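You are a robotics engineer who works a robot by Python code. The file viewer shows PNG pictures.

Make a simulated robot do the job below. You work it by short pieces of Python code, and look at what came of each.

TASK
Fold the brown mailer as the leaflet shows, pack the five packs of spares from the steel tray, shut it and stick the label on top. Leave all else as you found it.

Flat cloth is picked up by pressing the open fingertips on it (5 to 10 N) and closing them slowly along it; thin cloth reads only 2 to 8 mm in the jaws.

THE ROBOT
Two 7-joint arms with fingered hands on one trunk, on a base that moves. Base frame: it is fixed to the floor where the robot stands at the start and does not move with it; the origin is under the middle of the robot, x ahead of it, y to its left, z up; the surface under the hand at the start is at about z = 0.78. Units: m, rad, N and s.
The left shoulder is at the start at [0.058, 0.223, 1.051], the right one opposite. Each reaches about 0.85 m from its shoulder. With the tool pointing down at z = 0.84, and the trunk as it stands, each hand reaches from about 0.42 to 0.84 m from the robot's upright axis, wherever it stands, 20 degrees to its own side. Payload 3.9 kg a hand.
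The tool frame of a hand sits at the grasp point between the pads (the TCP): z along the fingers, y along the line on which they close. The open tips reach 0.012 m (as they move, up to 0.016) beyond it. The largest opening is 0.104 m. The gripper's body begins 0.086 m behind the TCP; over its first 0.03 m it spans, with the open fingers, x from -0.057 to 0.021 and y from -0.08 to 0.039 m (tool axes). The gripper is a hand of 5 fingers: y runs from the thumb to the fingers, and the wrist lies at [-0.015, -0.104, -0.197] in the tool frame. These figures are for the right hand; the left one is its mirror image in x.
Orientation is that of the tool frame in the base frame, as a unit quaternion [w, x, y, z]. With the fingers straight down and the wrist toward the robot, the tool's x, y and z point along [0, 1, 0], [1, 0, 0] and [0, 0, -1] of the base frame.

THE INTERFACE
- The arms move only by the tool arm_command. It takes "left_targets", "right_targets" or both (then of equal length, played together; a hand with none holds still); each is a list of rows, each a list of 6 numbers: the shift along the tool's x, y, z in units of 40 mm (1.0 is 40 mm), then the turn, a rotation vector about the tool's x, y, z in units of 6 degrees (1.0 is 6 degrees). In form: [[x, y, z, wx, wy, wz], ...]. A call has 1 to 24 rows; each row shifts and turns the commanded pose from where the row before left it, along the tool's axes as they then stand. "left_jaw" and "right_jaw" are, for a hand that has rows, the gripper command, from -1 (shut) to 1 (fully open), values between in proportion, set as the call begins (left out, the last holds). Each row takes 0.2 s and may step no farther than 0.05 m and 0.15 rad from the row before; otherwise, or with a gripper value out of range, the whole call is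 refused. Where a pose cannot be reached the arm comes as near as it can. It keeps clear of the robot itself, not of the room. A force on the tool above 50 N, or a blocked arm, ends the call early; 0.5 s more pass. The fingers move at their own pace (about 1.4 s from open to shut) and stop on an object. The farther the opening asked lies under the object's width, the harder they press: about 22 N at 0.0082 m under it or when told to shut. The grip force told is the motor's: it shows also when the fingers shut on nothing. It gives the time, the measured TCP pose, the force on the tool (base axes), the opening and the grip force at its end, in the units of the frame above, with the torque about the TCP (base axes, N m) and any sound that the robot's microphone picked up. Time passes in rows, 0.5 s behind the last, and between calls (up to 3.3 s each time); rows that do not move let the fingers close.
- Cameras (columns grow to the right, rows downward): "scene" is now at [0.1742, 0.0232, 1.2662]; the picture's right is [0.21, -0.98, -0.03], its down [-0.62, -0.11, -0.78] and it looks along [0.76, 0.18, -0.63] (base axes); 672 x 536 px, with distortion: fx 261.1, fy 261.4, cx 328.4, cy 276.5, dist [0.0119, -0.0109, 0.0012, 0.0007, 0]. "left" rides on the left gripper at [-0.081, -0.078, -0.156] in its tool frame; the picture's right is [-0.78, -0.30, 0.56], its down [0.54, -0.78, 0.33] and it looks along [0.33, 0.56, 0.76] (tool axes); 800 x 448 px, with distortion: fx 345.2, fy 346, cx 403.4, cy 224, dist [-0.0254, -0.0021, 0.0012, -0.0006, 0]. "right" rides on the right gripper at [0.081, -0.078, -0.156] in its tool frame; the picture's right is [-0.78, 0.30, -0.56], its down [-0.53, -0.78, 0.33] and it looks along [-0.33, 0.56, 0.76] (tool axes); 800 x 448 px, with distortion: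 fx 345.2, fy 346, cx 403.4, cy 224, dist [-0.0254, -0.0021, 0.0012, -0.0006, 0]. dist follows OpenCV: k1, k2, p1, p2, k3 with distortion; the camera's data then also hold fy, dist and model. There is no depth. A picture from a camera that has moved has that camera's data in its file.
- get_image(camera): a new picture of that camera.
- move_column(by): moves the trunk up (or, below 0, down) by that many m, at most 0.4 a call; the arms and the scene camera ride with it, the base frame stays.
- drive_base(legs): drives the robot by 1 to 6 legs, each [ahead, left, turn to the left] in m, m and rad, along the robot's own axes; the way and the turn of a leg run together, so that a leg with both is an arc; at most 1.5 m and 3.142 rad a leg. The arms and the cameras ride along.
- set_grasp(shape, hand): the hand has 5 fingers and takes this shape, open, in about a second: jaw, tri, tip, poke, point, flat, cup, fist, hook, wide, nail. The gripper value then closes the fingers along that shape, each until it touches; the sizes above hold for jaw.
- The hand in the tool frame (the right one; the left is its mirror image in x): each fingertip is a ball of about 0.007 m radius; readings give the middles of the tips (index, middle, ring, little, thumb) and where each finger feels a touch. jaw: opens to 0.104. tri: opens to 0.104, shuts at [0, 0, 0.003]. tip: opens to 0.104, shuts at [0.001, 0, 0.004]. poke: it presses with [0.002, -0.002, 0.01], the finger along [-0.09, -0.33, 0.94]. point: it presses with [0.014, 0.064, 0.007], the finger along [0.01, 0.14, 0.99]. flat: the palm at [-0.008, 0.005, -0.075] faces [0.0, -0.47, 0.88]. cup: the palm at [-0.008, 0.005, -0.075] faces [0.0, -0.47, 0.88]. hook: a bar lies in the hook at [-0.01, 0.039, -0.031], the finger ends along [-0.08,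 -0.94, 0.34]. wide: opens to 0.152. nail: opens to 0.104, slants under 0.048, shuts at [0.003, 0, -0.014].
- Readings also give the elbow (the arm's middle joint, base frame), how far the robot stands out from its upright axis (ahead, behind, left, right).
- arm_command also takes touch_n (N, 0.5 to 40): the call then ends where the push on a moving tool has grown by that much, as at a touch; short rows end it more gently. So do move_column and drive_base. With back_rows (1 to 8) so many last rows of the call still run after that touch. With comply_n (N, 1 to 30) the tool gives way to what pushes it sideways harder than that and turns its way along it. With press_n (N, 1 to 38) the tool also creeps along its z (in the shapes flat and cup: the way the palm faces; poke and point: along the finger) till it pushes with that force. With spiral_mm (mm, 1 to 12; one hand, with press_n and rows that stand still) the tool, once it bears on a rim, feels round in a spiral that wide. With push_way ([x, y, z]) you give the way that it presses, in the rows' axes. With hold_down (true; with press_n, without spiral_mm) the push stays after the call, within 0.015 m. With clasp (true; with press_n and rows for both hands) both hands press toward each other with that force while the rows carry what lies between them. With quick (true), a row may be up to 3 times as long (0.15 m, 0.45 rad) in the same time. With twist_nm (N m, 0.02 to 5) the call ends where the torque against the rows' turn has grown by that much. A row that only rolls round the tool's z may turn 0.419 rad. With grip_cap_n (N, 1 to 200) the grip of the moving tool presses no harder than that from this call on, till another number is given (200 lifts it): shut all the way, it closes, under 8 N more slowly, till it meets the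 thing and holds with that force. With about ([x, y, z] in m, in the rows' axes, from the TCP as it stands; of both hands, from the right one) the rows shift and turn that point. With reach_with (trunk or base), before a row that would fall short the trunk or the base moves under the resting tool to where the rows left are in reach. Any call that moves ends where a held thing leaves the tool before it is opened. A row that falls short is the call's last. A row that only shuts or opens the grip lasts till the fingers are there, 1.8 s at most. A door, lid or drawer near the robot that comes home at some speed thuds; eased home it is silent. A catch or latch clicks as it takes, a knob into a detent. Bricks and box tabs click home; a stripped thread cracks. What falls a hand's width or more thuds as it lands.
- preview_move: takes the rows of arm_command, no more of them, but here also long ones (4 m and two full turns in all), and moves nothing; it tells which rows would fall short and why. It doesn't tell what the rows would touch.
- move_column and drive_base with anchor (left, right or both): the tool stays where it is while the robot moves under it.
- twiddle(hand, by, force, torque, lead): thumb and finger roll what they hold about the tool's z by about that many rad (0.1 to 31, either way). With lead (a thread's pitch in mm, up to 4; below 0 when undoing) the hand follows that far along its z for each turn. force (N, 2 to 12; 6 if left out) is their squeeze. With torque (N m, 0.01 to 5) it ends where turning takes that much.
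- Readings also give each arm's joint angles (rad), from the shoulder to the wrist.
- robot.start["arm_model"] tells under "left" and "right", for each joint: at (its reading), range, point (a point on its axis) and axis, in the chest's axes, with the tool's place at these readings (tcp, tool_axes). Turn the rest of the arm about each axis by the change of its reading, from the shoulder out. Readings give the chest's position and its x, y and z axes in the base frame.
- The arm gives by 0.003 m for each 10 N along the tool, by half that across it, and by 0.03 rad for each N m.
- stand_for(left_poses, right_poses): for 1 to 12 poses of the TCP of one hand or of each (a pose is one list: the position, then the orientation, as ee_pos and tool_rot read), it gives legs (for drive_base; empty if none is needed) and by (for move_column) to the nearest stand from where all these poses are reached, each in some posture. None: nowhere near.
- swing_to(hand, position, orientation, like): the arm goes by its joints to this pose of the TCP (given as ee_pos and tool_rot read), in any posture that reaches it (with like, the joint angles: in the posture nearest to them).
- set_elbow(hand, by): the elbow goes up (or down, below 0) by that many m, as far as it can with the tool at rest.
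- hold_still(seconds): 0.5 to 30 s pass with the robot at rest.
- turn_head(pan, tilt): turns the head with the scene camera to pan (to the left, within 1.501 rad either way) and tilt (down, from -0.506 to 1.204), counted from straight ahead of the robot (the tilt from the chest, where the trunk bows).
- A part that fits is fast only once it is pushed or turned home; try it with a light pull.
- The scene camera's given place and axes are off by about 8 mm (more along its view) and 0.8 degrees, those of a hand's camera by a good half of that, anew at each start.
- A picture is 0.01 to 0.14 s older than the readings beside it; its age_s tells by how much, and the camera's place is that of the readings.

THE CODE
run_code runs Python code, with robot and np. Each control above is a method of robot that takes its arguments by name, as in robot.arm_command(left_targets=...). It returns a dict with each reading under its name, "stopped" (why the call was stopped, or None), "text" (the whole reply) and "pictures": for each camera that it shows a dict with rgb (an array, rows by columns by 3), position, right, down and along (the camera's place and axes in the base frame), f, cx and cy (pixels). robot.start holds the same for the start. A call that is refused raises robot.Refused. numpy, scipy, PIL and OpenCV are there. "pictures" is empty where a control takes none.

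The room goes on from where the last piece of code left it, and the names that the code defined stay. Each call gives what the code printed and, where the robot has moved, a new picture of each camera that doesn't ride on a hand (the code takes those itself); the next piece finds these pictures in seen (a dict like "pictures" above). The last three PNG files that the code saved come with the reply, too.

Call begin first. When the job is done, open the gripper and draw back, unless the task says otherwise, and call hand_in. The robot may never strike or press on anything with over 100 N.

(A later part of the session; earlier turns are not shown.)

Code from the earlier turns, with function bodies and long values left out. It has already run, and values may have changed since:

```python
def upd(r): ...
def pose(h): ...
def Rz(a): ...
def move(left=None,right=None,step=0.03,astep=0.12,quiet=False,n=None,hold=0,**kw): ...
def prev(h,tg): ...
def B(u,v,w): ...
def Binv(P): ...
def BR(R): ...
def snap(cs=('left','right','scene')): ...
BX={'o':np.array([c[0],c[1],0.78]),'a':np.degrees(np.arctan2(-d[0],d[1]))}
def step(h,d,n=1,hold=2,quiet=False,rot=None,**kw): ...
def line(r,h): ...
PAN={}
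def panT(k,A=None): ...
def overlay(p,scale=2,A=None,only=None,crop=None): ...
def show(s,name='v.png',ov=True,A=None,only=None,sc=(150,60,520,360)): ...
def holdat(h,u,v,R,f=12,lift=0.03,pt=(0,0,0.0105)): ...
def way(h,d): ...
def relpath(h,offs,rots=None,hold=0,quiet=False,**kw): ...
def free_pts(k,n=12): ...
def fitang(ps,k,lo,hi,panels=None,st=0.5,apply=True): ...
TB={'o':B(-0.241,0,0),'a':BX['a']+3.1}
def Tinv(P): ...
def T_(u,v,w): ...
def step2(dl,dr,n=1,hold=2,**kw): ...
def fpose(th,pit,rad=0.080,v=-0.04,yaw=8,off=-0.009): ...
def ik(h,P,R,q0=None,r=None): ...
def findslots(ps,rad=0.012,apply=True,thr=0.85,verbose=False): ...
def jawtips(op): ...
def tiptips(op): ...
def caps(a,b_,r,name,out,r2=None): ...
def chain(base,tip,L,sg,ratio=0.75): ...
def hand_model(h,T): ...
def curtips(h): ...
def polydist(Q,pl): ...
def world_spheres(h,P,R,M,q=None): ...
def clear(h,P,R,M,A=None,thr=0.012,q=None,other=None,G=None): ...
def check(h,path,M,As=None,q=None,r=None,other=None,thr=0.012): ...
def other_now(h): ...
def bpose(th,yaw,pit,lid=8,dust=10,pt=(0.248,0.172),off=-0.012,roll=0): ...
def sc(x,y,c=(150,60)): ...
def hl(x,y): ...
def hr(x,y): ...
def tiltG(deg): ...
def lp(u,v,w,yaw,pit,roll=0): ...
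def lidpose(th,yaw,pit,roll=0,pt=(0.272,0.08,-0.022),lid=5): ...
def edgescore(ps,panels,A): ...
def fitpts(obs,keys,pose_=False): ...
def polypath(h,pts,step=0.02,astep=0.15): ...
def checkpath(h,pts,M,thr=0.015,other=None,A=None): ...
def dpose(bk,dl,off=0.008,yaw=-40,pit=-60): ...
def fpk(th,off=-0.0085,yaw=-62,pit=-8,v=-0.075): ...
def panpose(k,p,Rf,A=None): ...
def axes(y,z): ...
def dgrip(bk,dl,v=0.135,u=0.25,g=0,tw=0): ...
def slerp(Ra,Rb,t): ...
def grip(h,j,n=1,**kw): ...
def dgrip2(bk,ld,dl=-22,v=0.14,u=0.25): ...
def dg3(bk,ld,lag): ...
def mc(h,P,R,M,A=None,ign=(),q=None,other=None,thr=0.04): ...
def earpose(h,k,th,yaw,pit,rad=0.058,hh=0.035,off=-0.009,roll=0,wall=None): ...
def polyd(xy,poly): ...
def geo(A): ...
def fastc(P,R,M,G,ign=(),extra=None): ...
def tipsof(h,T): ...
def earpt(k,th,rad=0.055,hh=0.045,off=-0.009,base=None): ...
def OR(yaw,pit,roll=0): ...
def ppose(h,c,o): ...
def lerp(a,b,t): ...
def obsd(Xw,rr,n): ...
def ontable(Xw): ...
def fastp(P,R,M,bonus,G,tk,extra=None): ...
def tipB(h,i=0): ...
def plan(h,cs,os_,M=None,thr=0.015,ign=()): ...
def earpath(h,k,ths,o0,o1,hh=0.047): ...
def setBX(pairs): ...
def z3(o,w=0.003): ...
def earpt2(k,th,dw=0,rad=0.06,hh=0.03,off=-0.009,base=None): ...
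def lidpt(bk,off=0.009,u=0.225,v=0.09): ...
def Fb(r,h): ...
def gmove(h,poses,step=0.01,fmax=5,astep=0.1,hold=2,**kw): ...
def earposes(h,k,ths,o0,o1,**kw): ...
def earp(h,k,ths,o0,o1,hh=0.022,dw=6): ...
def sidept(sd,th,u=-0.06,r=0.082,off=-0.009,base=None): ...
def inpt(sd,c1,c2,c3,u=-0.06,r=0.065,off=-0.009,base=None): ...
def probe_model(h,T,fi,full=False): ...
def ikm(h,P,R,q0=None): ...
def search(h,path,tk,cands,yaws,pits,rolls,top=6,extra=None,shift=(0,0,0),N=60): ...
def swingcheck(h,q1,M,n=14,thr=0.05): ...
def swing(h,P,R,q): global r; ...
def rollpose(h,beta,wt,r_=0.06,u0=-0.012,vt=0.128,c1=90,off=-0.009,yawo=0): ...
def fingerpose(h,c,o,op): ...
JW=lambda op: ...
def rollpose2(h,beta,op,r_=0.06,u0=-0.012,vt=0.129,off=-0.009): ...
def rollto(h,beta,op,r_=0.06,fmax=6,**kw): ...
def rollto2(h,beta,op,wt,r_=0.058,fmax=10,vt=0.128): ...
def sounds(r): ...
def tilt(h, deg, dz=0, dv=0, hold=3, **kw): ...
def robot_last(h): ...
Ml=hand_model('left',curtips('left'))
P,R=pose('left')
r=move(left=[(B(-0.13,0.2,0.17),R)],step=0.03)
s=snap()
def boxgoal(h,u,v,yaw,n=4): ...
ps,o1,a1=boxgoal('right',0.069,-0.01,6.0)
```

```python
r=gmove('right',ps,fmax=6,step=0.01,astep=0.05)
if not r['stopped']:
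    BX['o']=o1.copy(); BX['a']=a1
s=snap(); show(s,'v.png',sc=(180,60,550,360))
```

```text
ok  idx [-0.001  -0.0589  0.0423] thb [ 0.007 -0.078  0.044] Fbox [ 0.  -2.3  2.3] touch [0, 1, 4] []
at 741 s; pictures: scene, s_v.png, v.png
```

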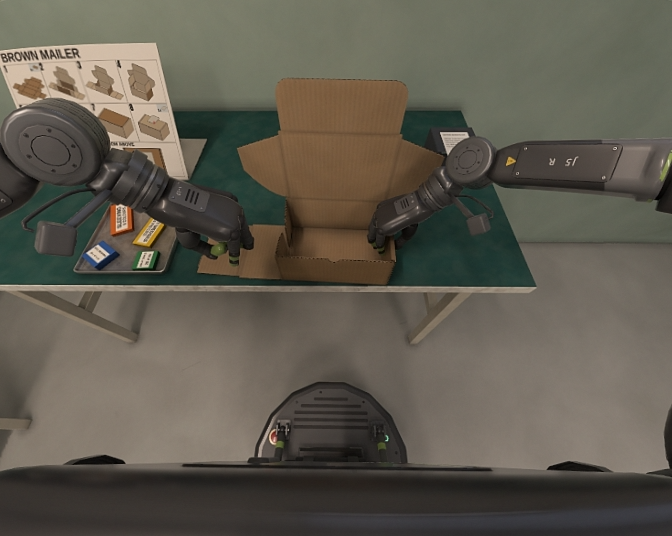

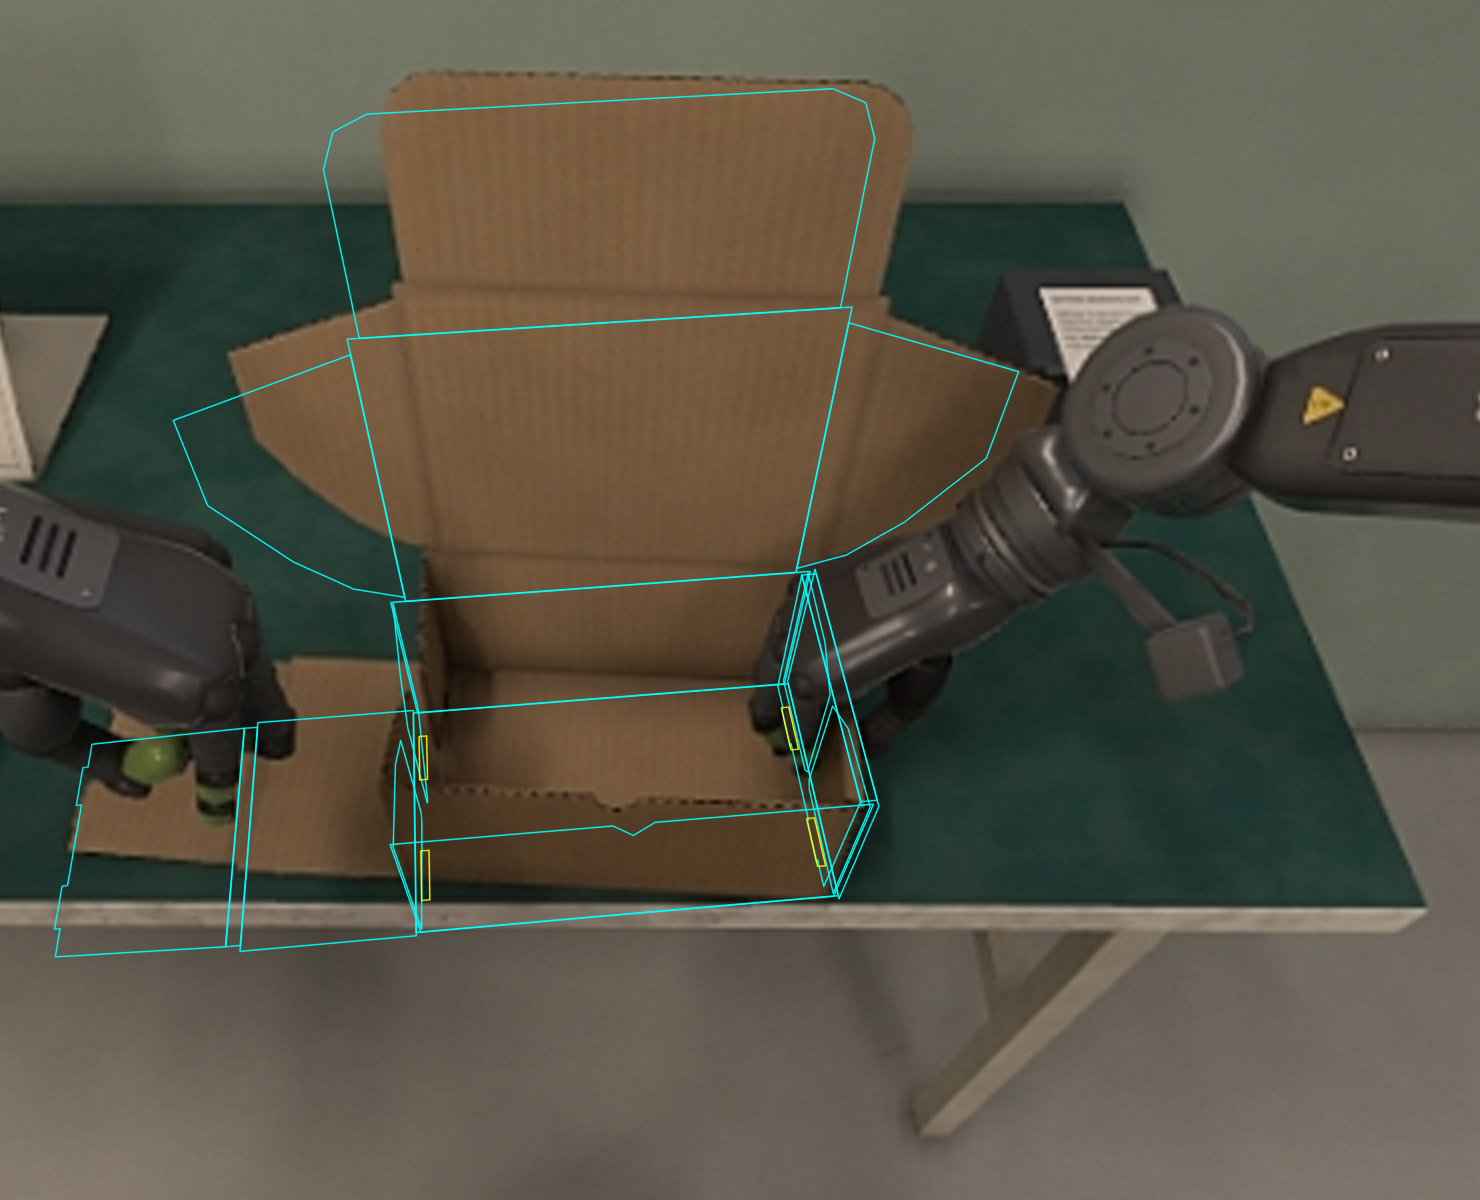

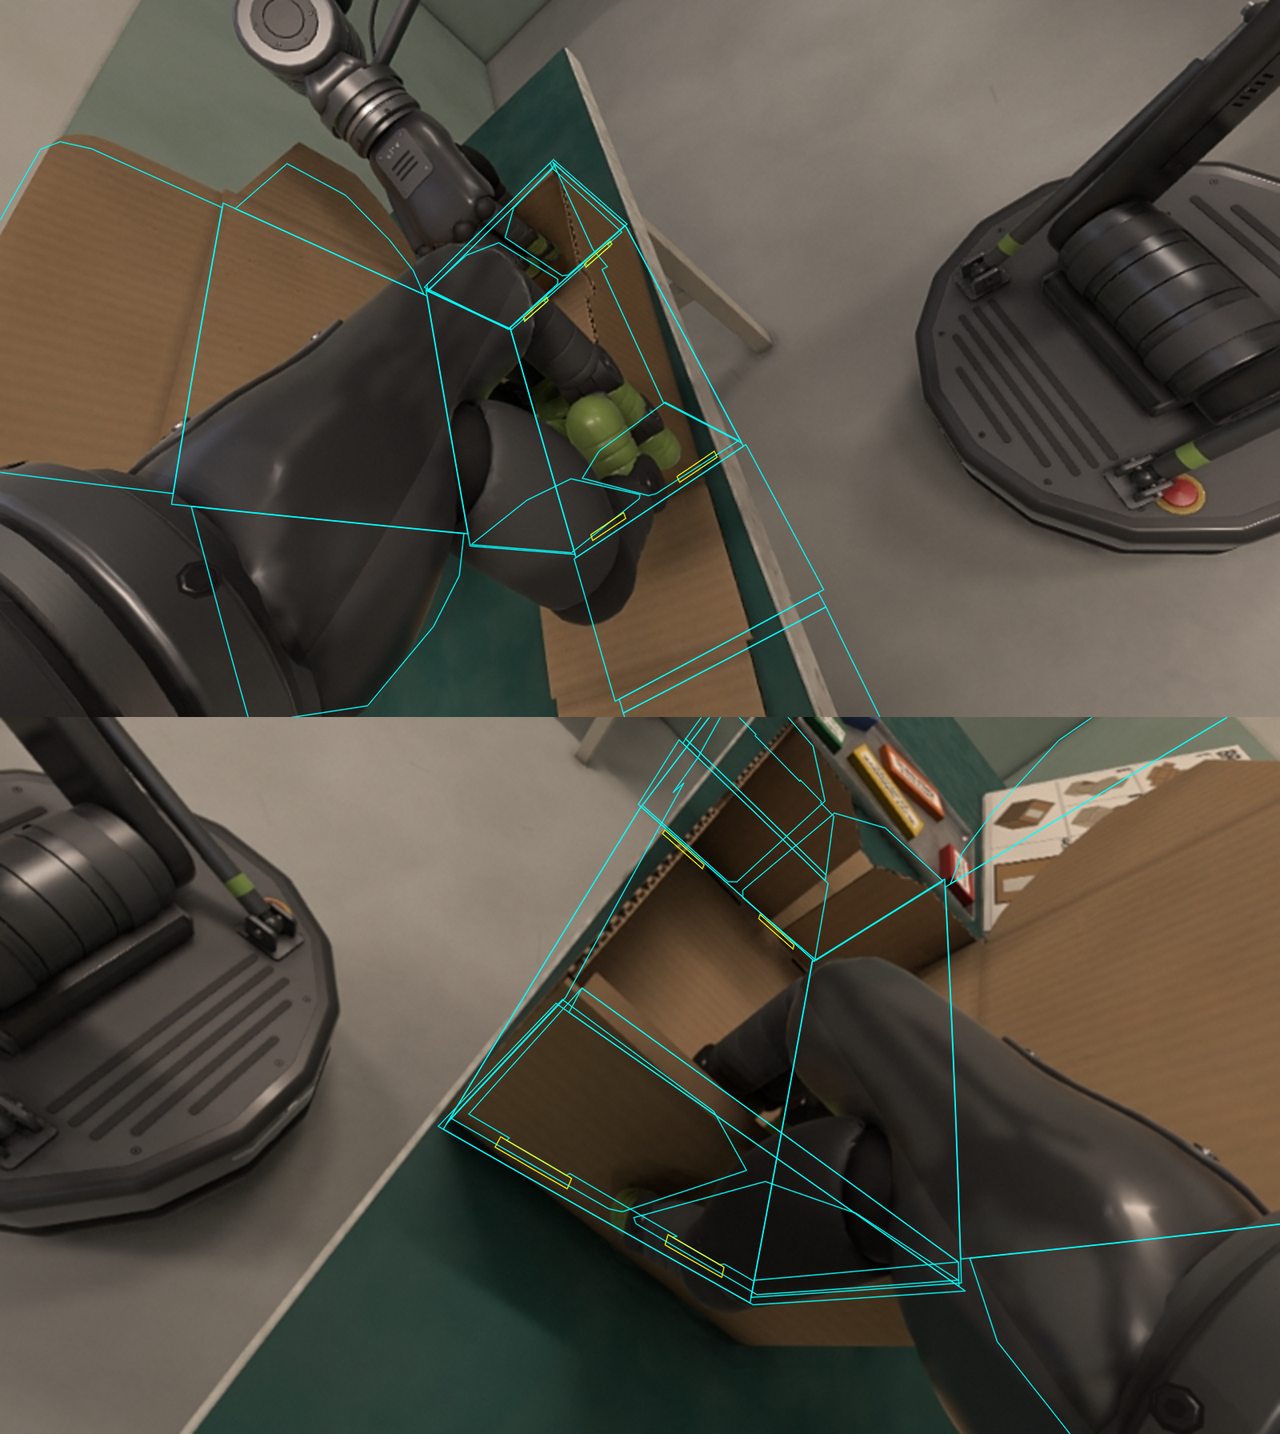

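```python
print(PAN['iL'][3],PAN['oL'][3],PAN['tuck'][3],PAN['lid'][3])
c=(180,60)
setBX([((-0.0735,0.3125),z3(sc(70,850,c))),((-0.0755,0.213),z3(sc(240,868,c))),((-0.0755,-0.1175),z3(sc(835,897,c))),((0.0755,0.213),z3(sc(293,657,c)))])
show(s,'v.png',sc=(180,60,550,360))
```

```text
[(0.074, 0.221), (0.071, 0.3125), (0.054, 0.3125), (0.054, 0.3155), (0.027, 0.3155), (0.027, 0.3125), (-0.027, 0.3125), (-0.027, 0.3155), (-0.054, 0.3155), (-0.054, 0.3125), (-0.071, 0.3125), (-0.074, 0.221)] [(0.0775, 0.1175), (0.0775, 0.213), (-0.0775, 0.213), (-0.0775, 0.1175)] [(0.32, 0.102), (0.385, 0.102), (0.397, 0.096), (0.402, 0.083), (0.402, -0.083), (0.397, -0.096), (0.385, -0.102), (0.32, -0.102)] [(0.17, 0.107), (0.32, 0.107), (0.32, -0.107), (0.17, -0.107)]
res [0.002  0.0024 0.0042 0.0025] table [ 0.087 -0.015  0.   ] yaw -3.0
at 741 s; pictures: s_v.png, v.png
```

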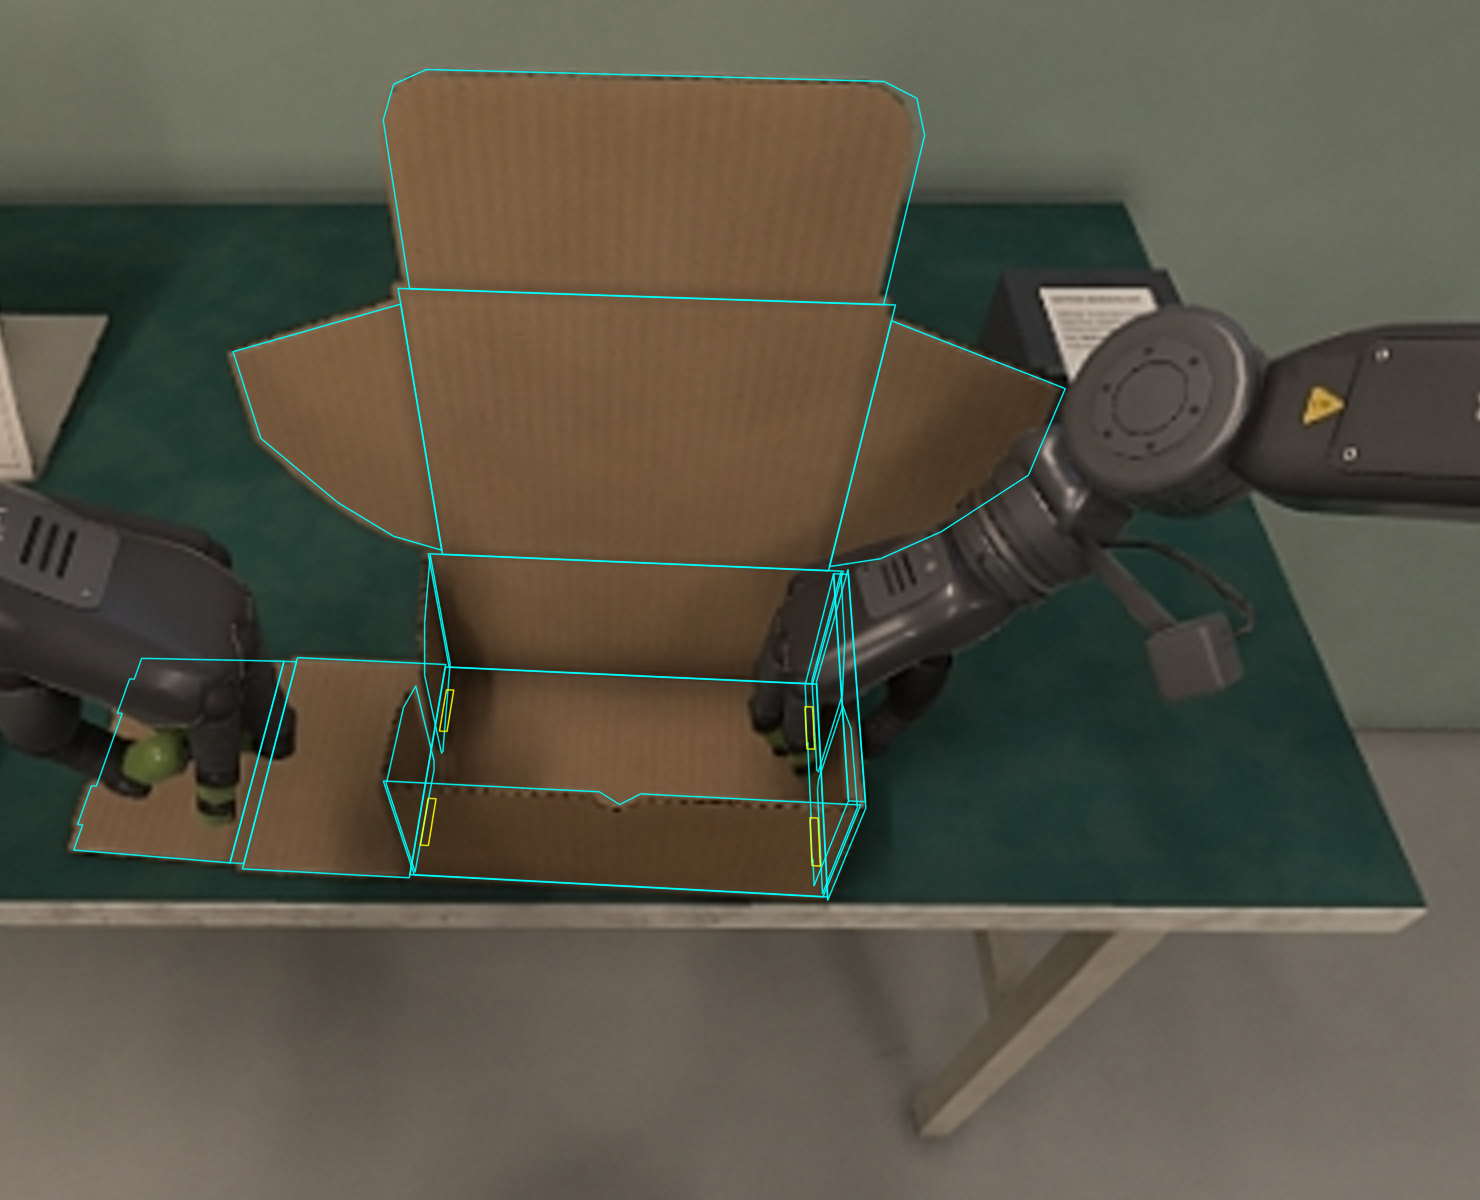

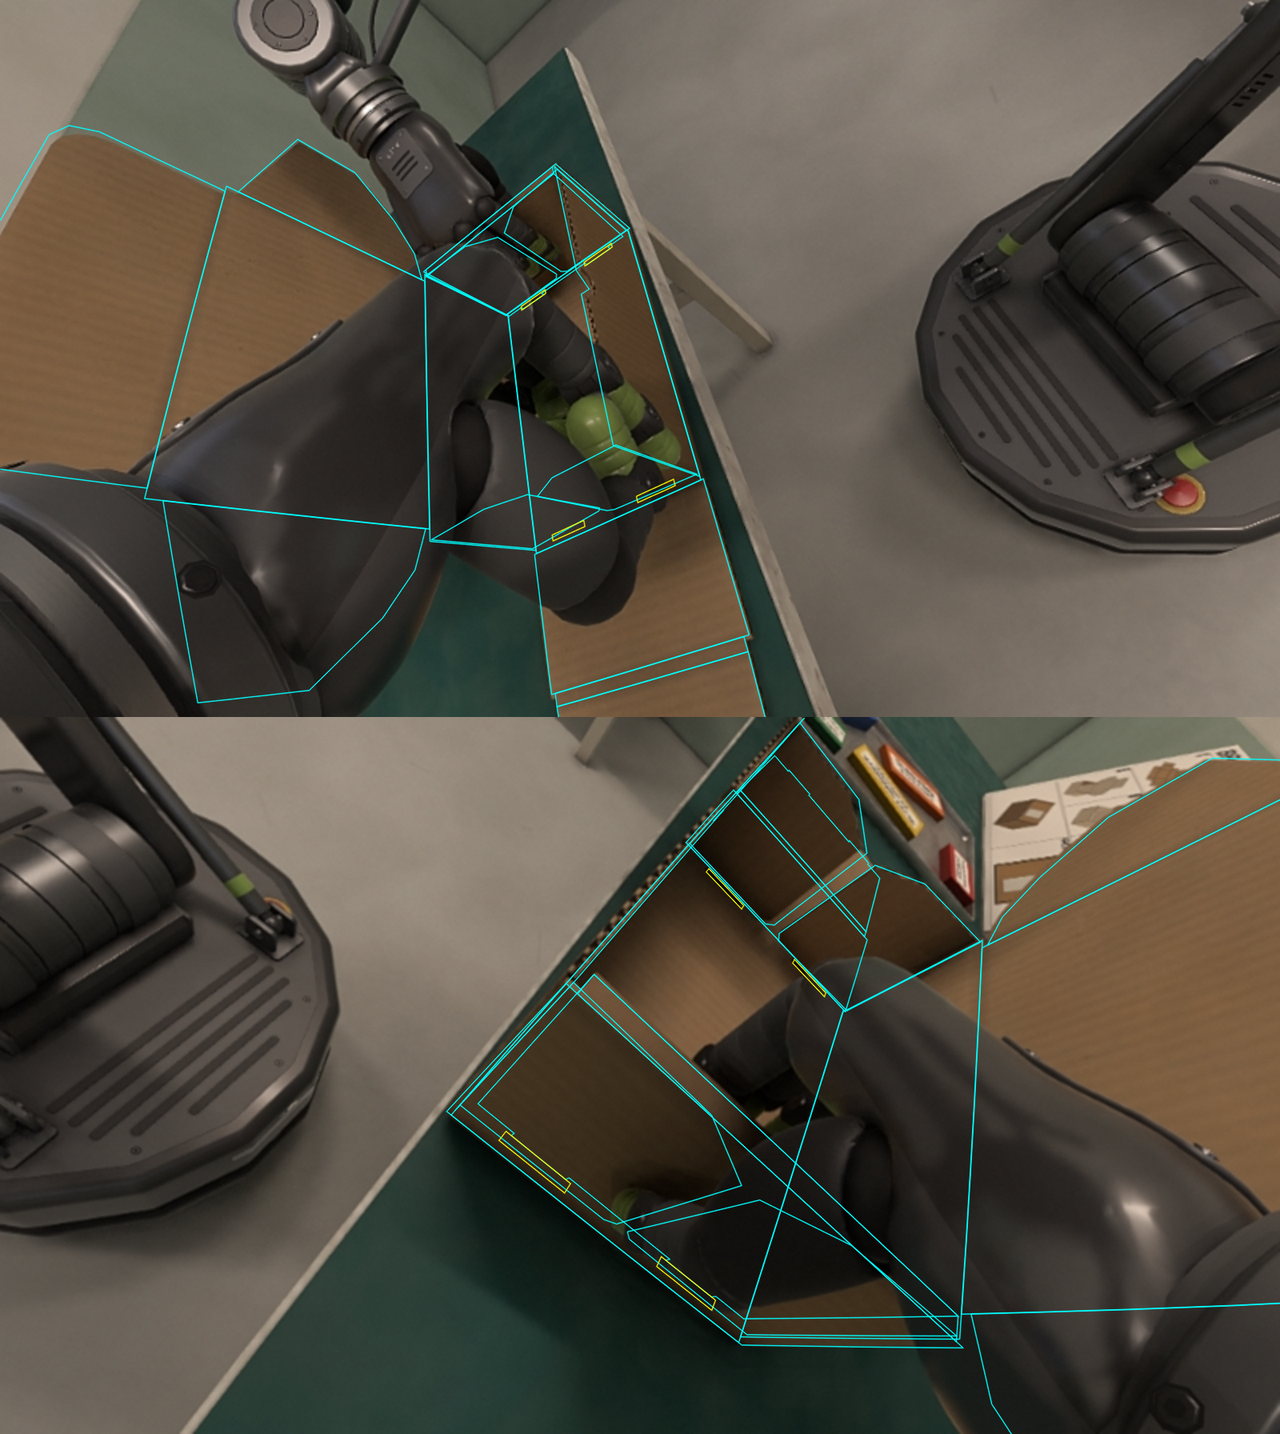

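```python
R=OR(-82,0); 
Ml=hand_model('left',curtips('left'))
checkpath('left',[(B(-0.002,0.24,0.12),R),(B(-0.002,0.24,0.022),R)],Ml,other=other_now('right'))
r=move(left=[(B(-0.002,0.24,0.12),R),(B(-0.002,0.24,0.03),R)],step=0.03,quiet=True)
r=gmove('left',[(B(-0.002,0.24,0.010),R)],fmax=2.5,step=0.004)
pv=Binv(pose('right')[0]); P,R=pose('left'); pb=Binv(P); ps=[]
for a in (3,6,9):
    q=pv+Rz(a)@(pb-pv); q[2]=pb[2]; ps.append((B(*q),Rz(a)@R))
r=move(left=ps,step=0.008,press_n=4,hold=1,quiet=True); line(r,'left'); line(r,'right')
s=snap(); 
o=B(*(pv-Rz(9)@pv)); o[2]=0.78; BX['o']=o; BX['a']+=9
show(s,'v.png',sc=(180,60,550,360))
```

```text
13 [-0.002  0.24   0.022]  index3/iL:9 index3/table:12
path checked, 1 remarks; end q [ 1.25  0.96 -1.34  1.54  1.91 -1.1  -1.1 ]
stop stopped in row 7 (left hand): the force on the tool changed by as much as was asked; the commanded pose now lies on the row's line, as far along as the tool got idx [-0.0038  0.2389  0.0119] thb [-0.008  0.242  0.056] Fbox [-0.6 -0.3  1.5] touch [0] []
l tcp [-0.056   0.2386  0.0142] idx [-0.0581  0.2389  0.0124] thb [-0.0631  0.2399  0.0552] F [0.7 1.1 3.7]  {'left_touch': [[-0.0051, 0.003, 0.0101], None, None, None, None], 'stops so far': '1, the hardest at 52 N'}
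r tcp [-0.0142 -0.111   0.0472] idx [-0.0205 -0.1037  0.0426] thb [-0.0124 -0.1217  0.0438] F [ 0.2 -1.   0.1]  {'right_touch': [[0.005, 0.0027, 0.0051], [-0.0101, 0.0012, 0.0043], None, None, [-0.0002, -0.0066, 0.0027]], 'stops so far': '1, the hardest at 52 N'}
at 748 s; pictures: scene, s_v.png, v.png
```

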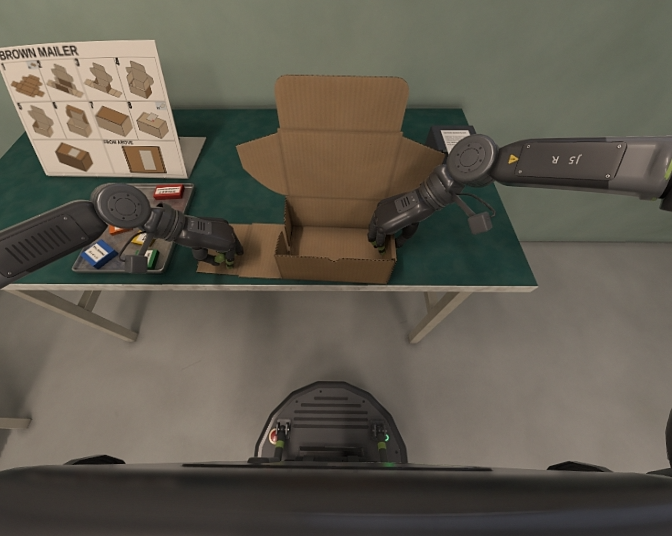

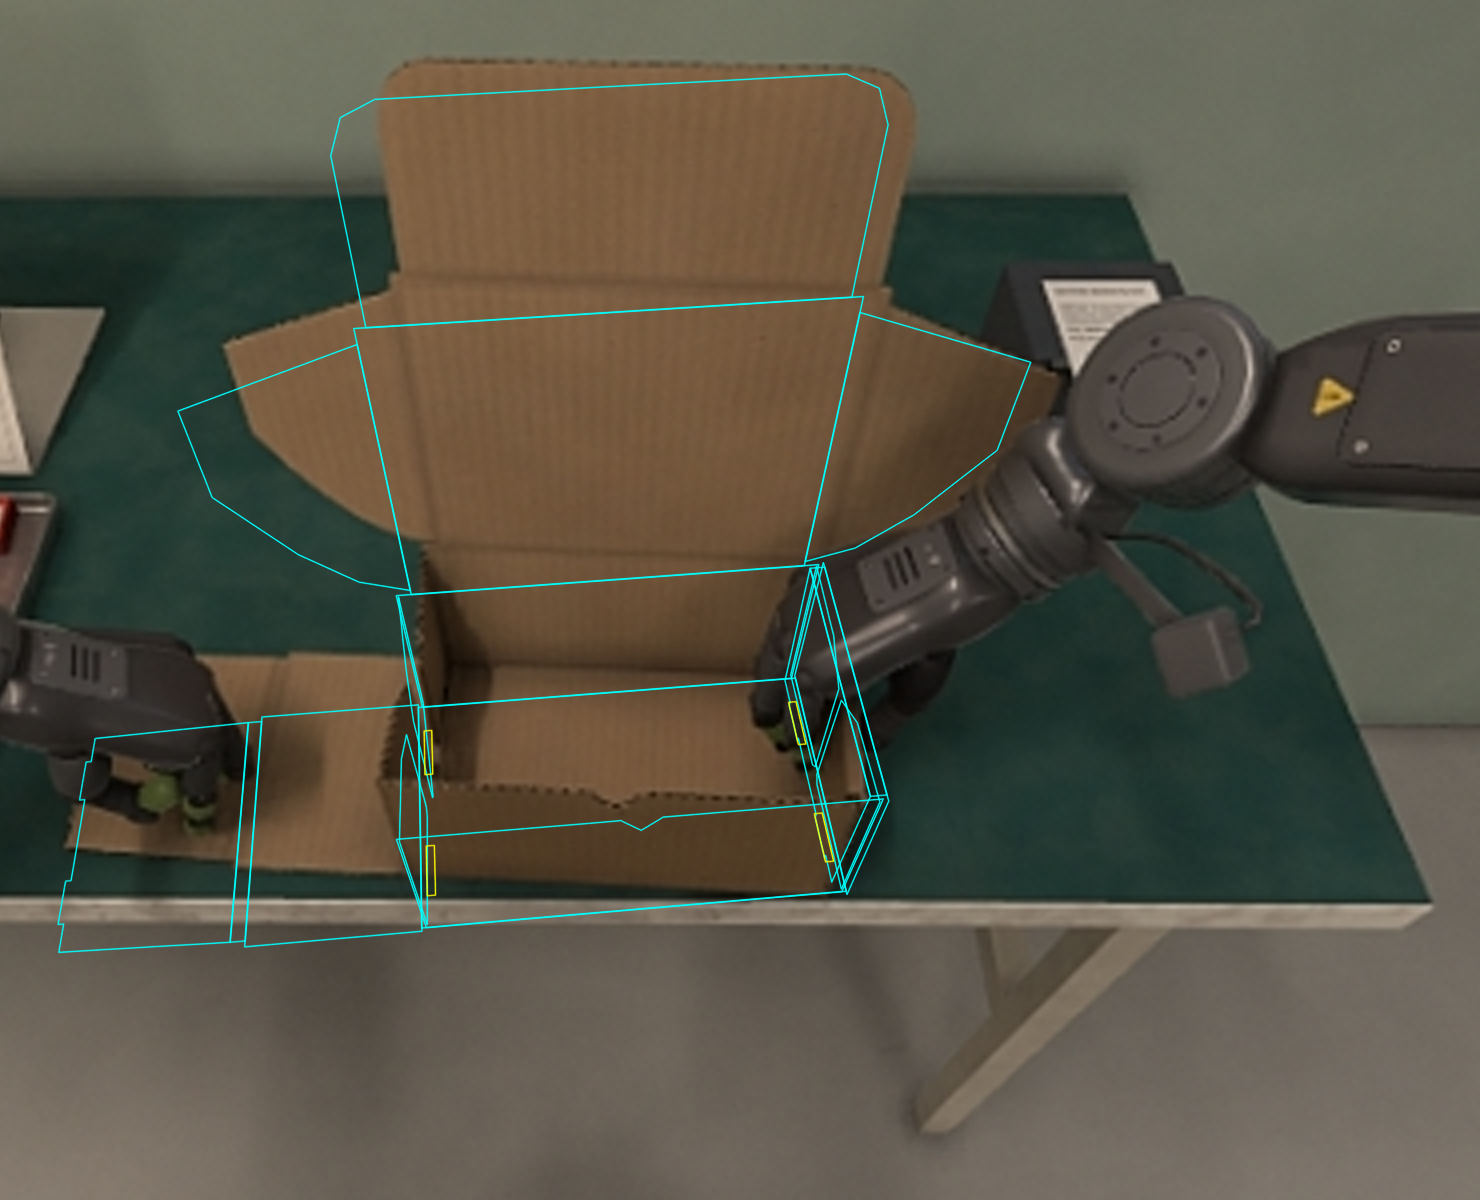

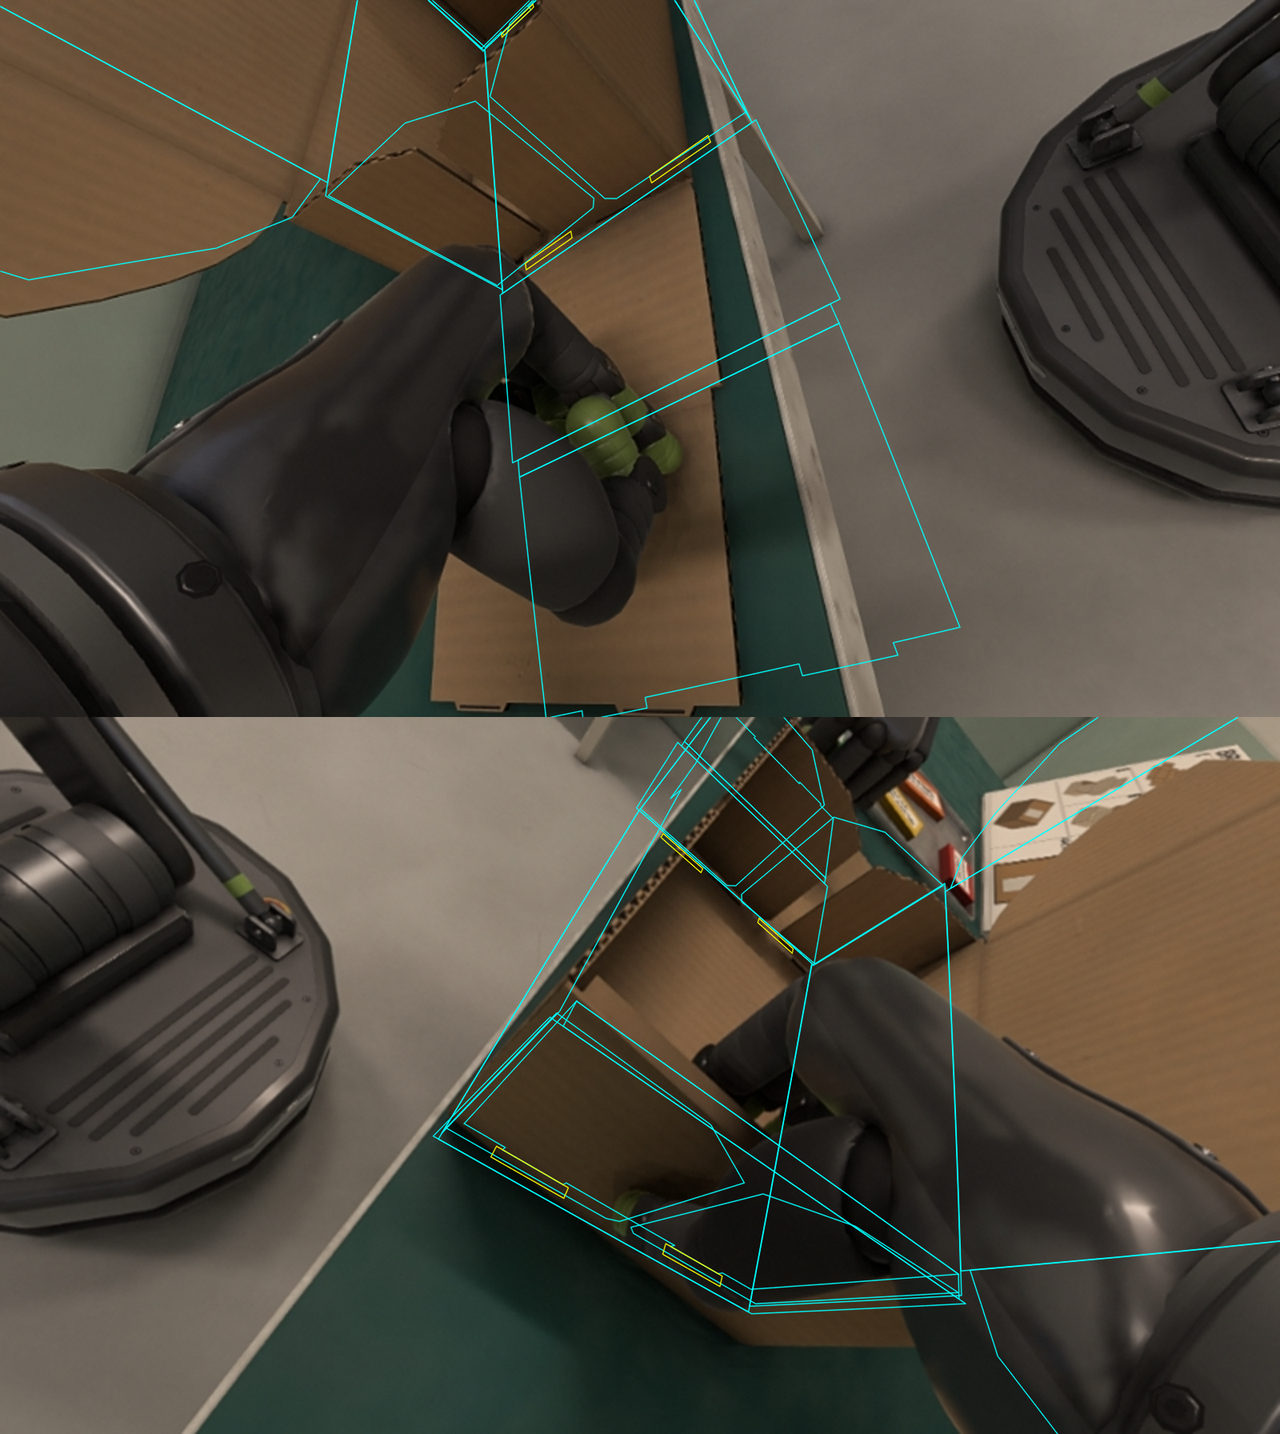

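```python
setBX([((-0.0735,0.3125),z3(sc(67,847,c))),((-0.0775,0.213),z3(sc(238,866,c))),((-0.0755,-0.1175),z3(sc(838,893,c))),((0.0775,0.213),z3(sc(291,653,c)))])
P,R=pose('left')
r=gmove('left',[(P+[0,0,0.025],R)],fmax=30,hold=0)
R=OR(-82,0)
checkpath('left',[(B(0.094,0.275,0.04),R),(B(0.094,0.275,0.02),R)],Ml,other=other_now('right'))
r=move(left=[(B(0.094,0.275,0.03),R)],step=0.03,quiet=True)
r=gmove('left',[(B(0.094,0.275,0.008),R)],fmax=2,step=0.004)
line(r,'left')
```

```text
res [0.0024 0.0011 0.0044 0.0024] table [ 0.087 -0.016  0.   ] yaw -2.9
ok  idx [-0.057   0.2378  0.0336] thb [-0.062  0.24   0.078] Fbox [-0.2 -0.3 -0.4] touch [] []
  9 [0.094 0.275 0.02 ]  index3/table:10
path checked, 1 remarks; end q [ 1.33  0.7  -1.28  0.95  1.96 -1.3  -1.37]
stop stopped in row 7 (left hand): the force on the tool changed by as much as was asked; the commanded pose now lies on the row's line, as far along as the tool got idx [0.092  0.2752 0.0079] thb [0.087 0.278 0.052] Fbox [-1.2 -0.3  1. ] touch [0] []
l tcp [0.094  0.2756 0.0114] idx [0.092  0.2752 0.0079] thb [0.0875 0.2775 0.0525] F [-1.2 -0.3  1. ] STOP {'left_touch': [[-0.0046, 0.0033, 0.0111], None, None, None, None], 'stops so far': '1, the hardest at 52 N'}
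at 753 s; pictures: scene
```

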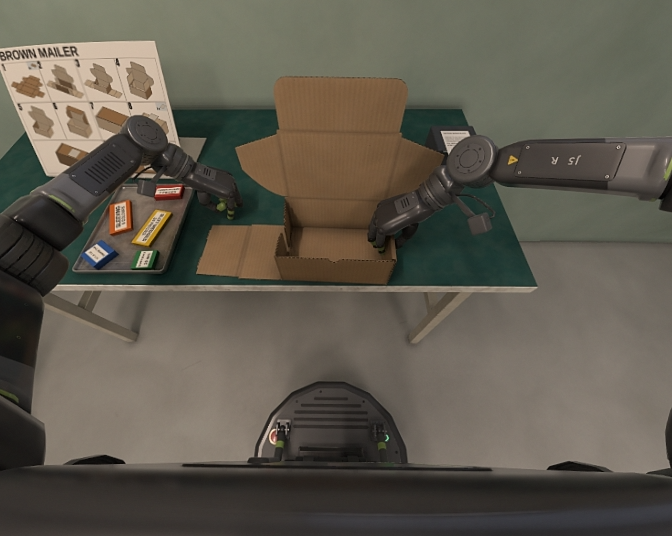

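```python
P,R=pose('left'); pb=Binv(P)
r=move(left=[(B(0.07,0.278,pb[2]),R),(B(0.018,0.283,pb[2]),R)],step=0.006,press_n=2,hold=1,quiet=True); line(r,'left'); line(r,'right')
s=snap(); BX0=dict(o=BX['o'].copy(),a=BX['a'])
pv=Binv(pose('right')[0]); o=B(*(pv-Rz(9)@pv)); o[2]=0.78; BX['o']=o; BX['a']+=9
show(s,'v.png',sc=(180,60,550,360))
```

```text
l tcp [0.0193 0.2837 0.0124] idx [0.0177 0.2826 0.0096] thb [0.0127 0.2858 0.0535] F [ 1.3 -0.5  1.8]  {'left_touch': [[-0.0055, 0.0038, 0.0103], None, None, None, None], 'stops so far': '1, the hardest at 52 N'}
r tcp [-0.0131 -0.1096  0.0473] idx [-0.0213 -0.1046  0.0439] thb [-0.0103 -0.122   0.0439] F [ 0.2 -1.4  0.1]  {'right_touch': [[0.0064, 0.0008, 0.0032], [-0.0125, 0.0008, 0.0042], [-0.0277, 0.0013, -0.0004], [-0.0422, 0.0021, -0.0132], [-0.001, -0.0078, 0.0025]], 'stops so far': '1, the hardest at 52 N'}
at 756 s; pictures: scene, s_v.png, v.png
```

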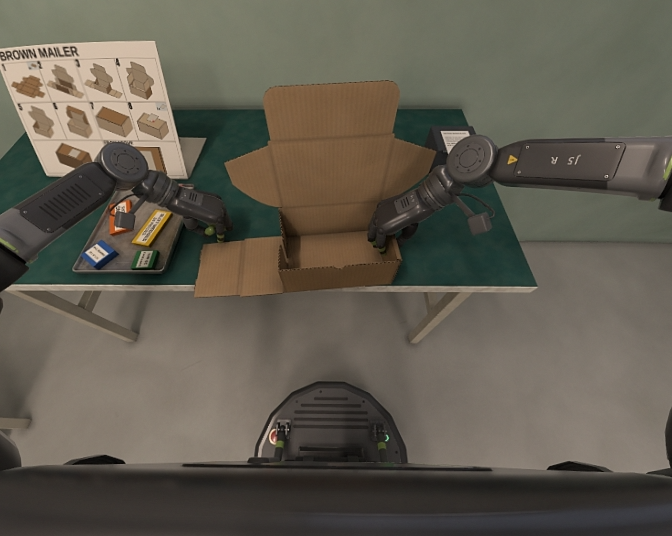

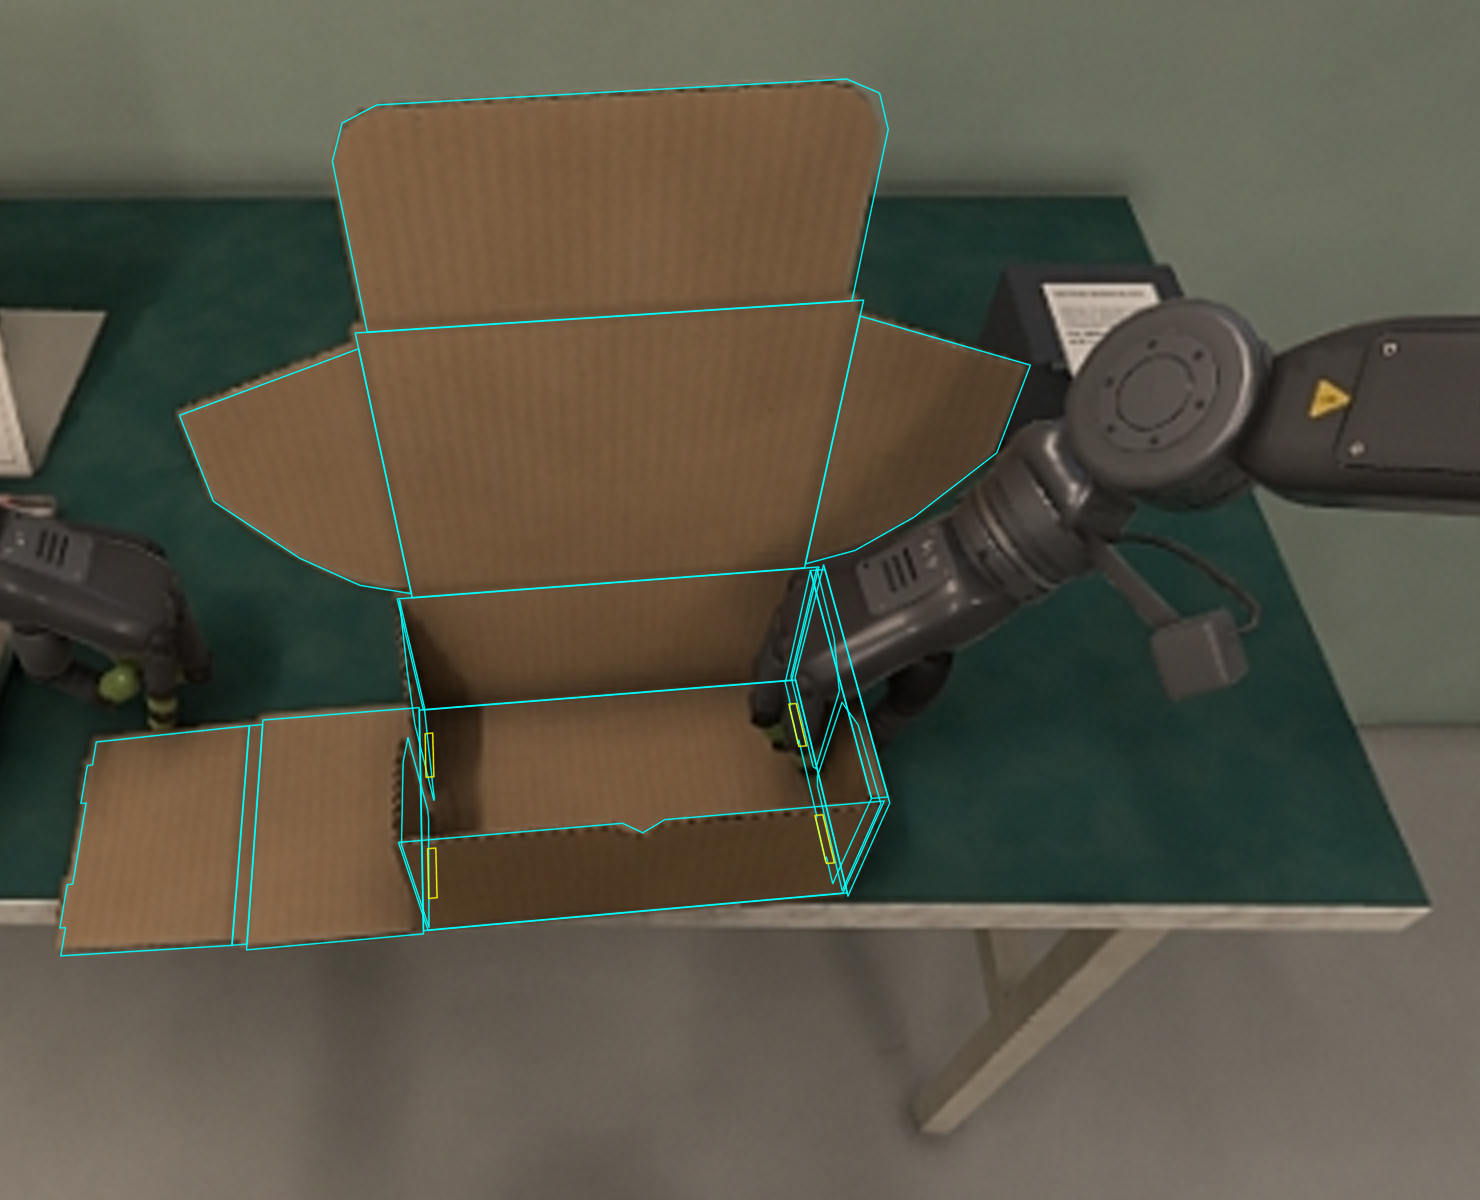

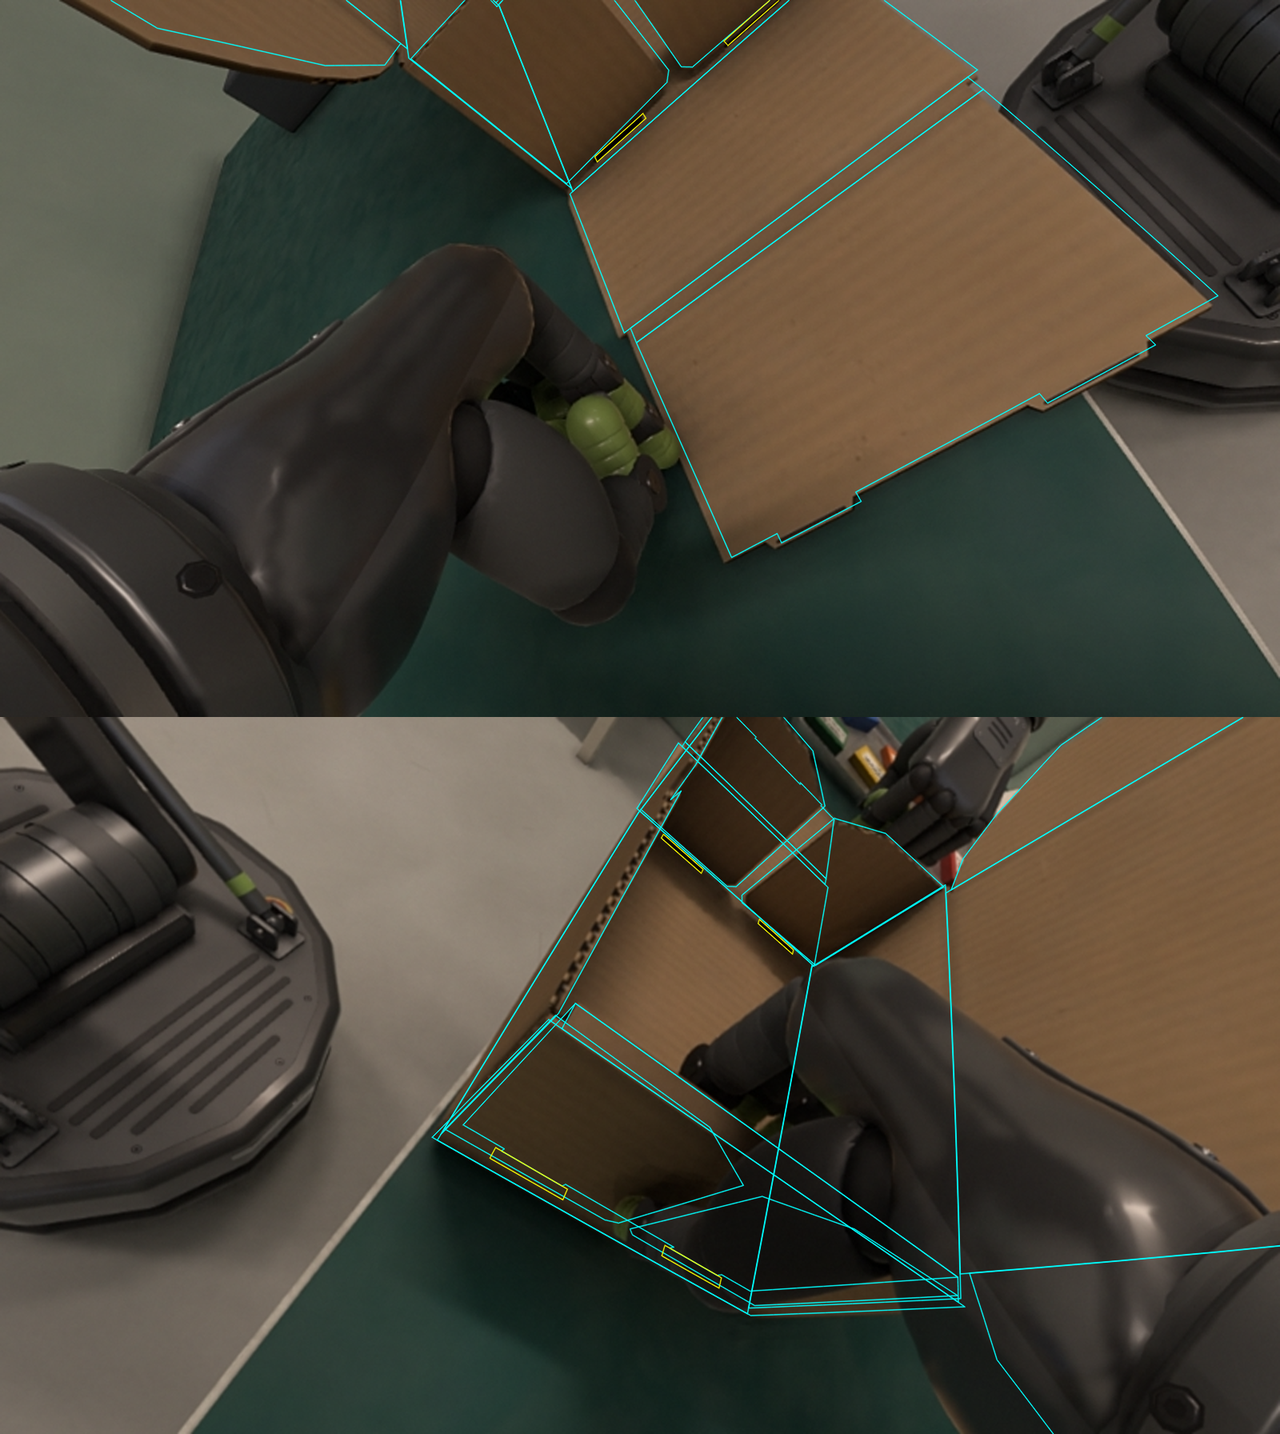

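```python
r=grip('right',JW(0.03),n=3,grip_cap_n=200)
P,R=pose('right')
r=gmove('right',[(P+[0,0,0.085],R)],fmax=3,hold=0)
P,R=pose('left')
r=gmove('left',[(P+BR(np.eye(3))@np.array([0.004,0,0.02]),R)],fmax=30,hold=0)
r=upd(robot.set_grasp(shape='poke',hand='right'))
R=OR(82,0); Mr=hand_model('right',curtips('right'))
checkpath('right',[(B(-0.015,-0.042,0.135),R),(B(-0.015,-0.042,0.022),R)],Mr,other=other_now('left'))
s=snap(); show(s,'v.png',sc=(180,60,550,360))
```

```text
r tcp [-0.0163 -0.1095  0.0472] idx [-0.0228 -0.0871  0.0434] thb [-0.0158 -0.132   0.0438] F [-0.1  0.   0.2]  {'stops so far': '1, the hardest at 52 N'}
None None None
ok  idx [-0.0239 -0.0888  0.1289] thb [-0.017 -0.134  0.129] Fbox [-0.1 -0.3 -0.8] touch [] []
ok  idx [0.082  0.2705 0.0276] thb [0.078 0.274 0.072] Fbox [-0.5 -0.2  0.1] touch [] []
  8 [-0.015 -0.042  0.041]  thumb1/iR:14 thumb1/sR:14
  9 [-0.015 -0.042  0.022]  index3/base:7 index3/table:10 thumb1/iR:14
path checked, 2 remarks; end q [ 1.85  0.54 -2.21  1.73 -0.92  0.48  2.28]
at 765 s; pictures: scene, s_v.png, v.png
```

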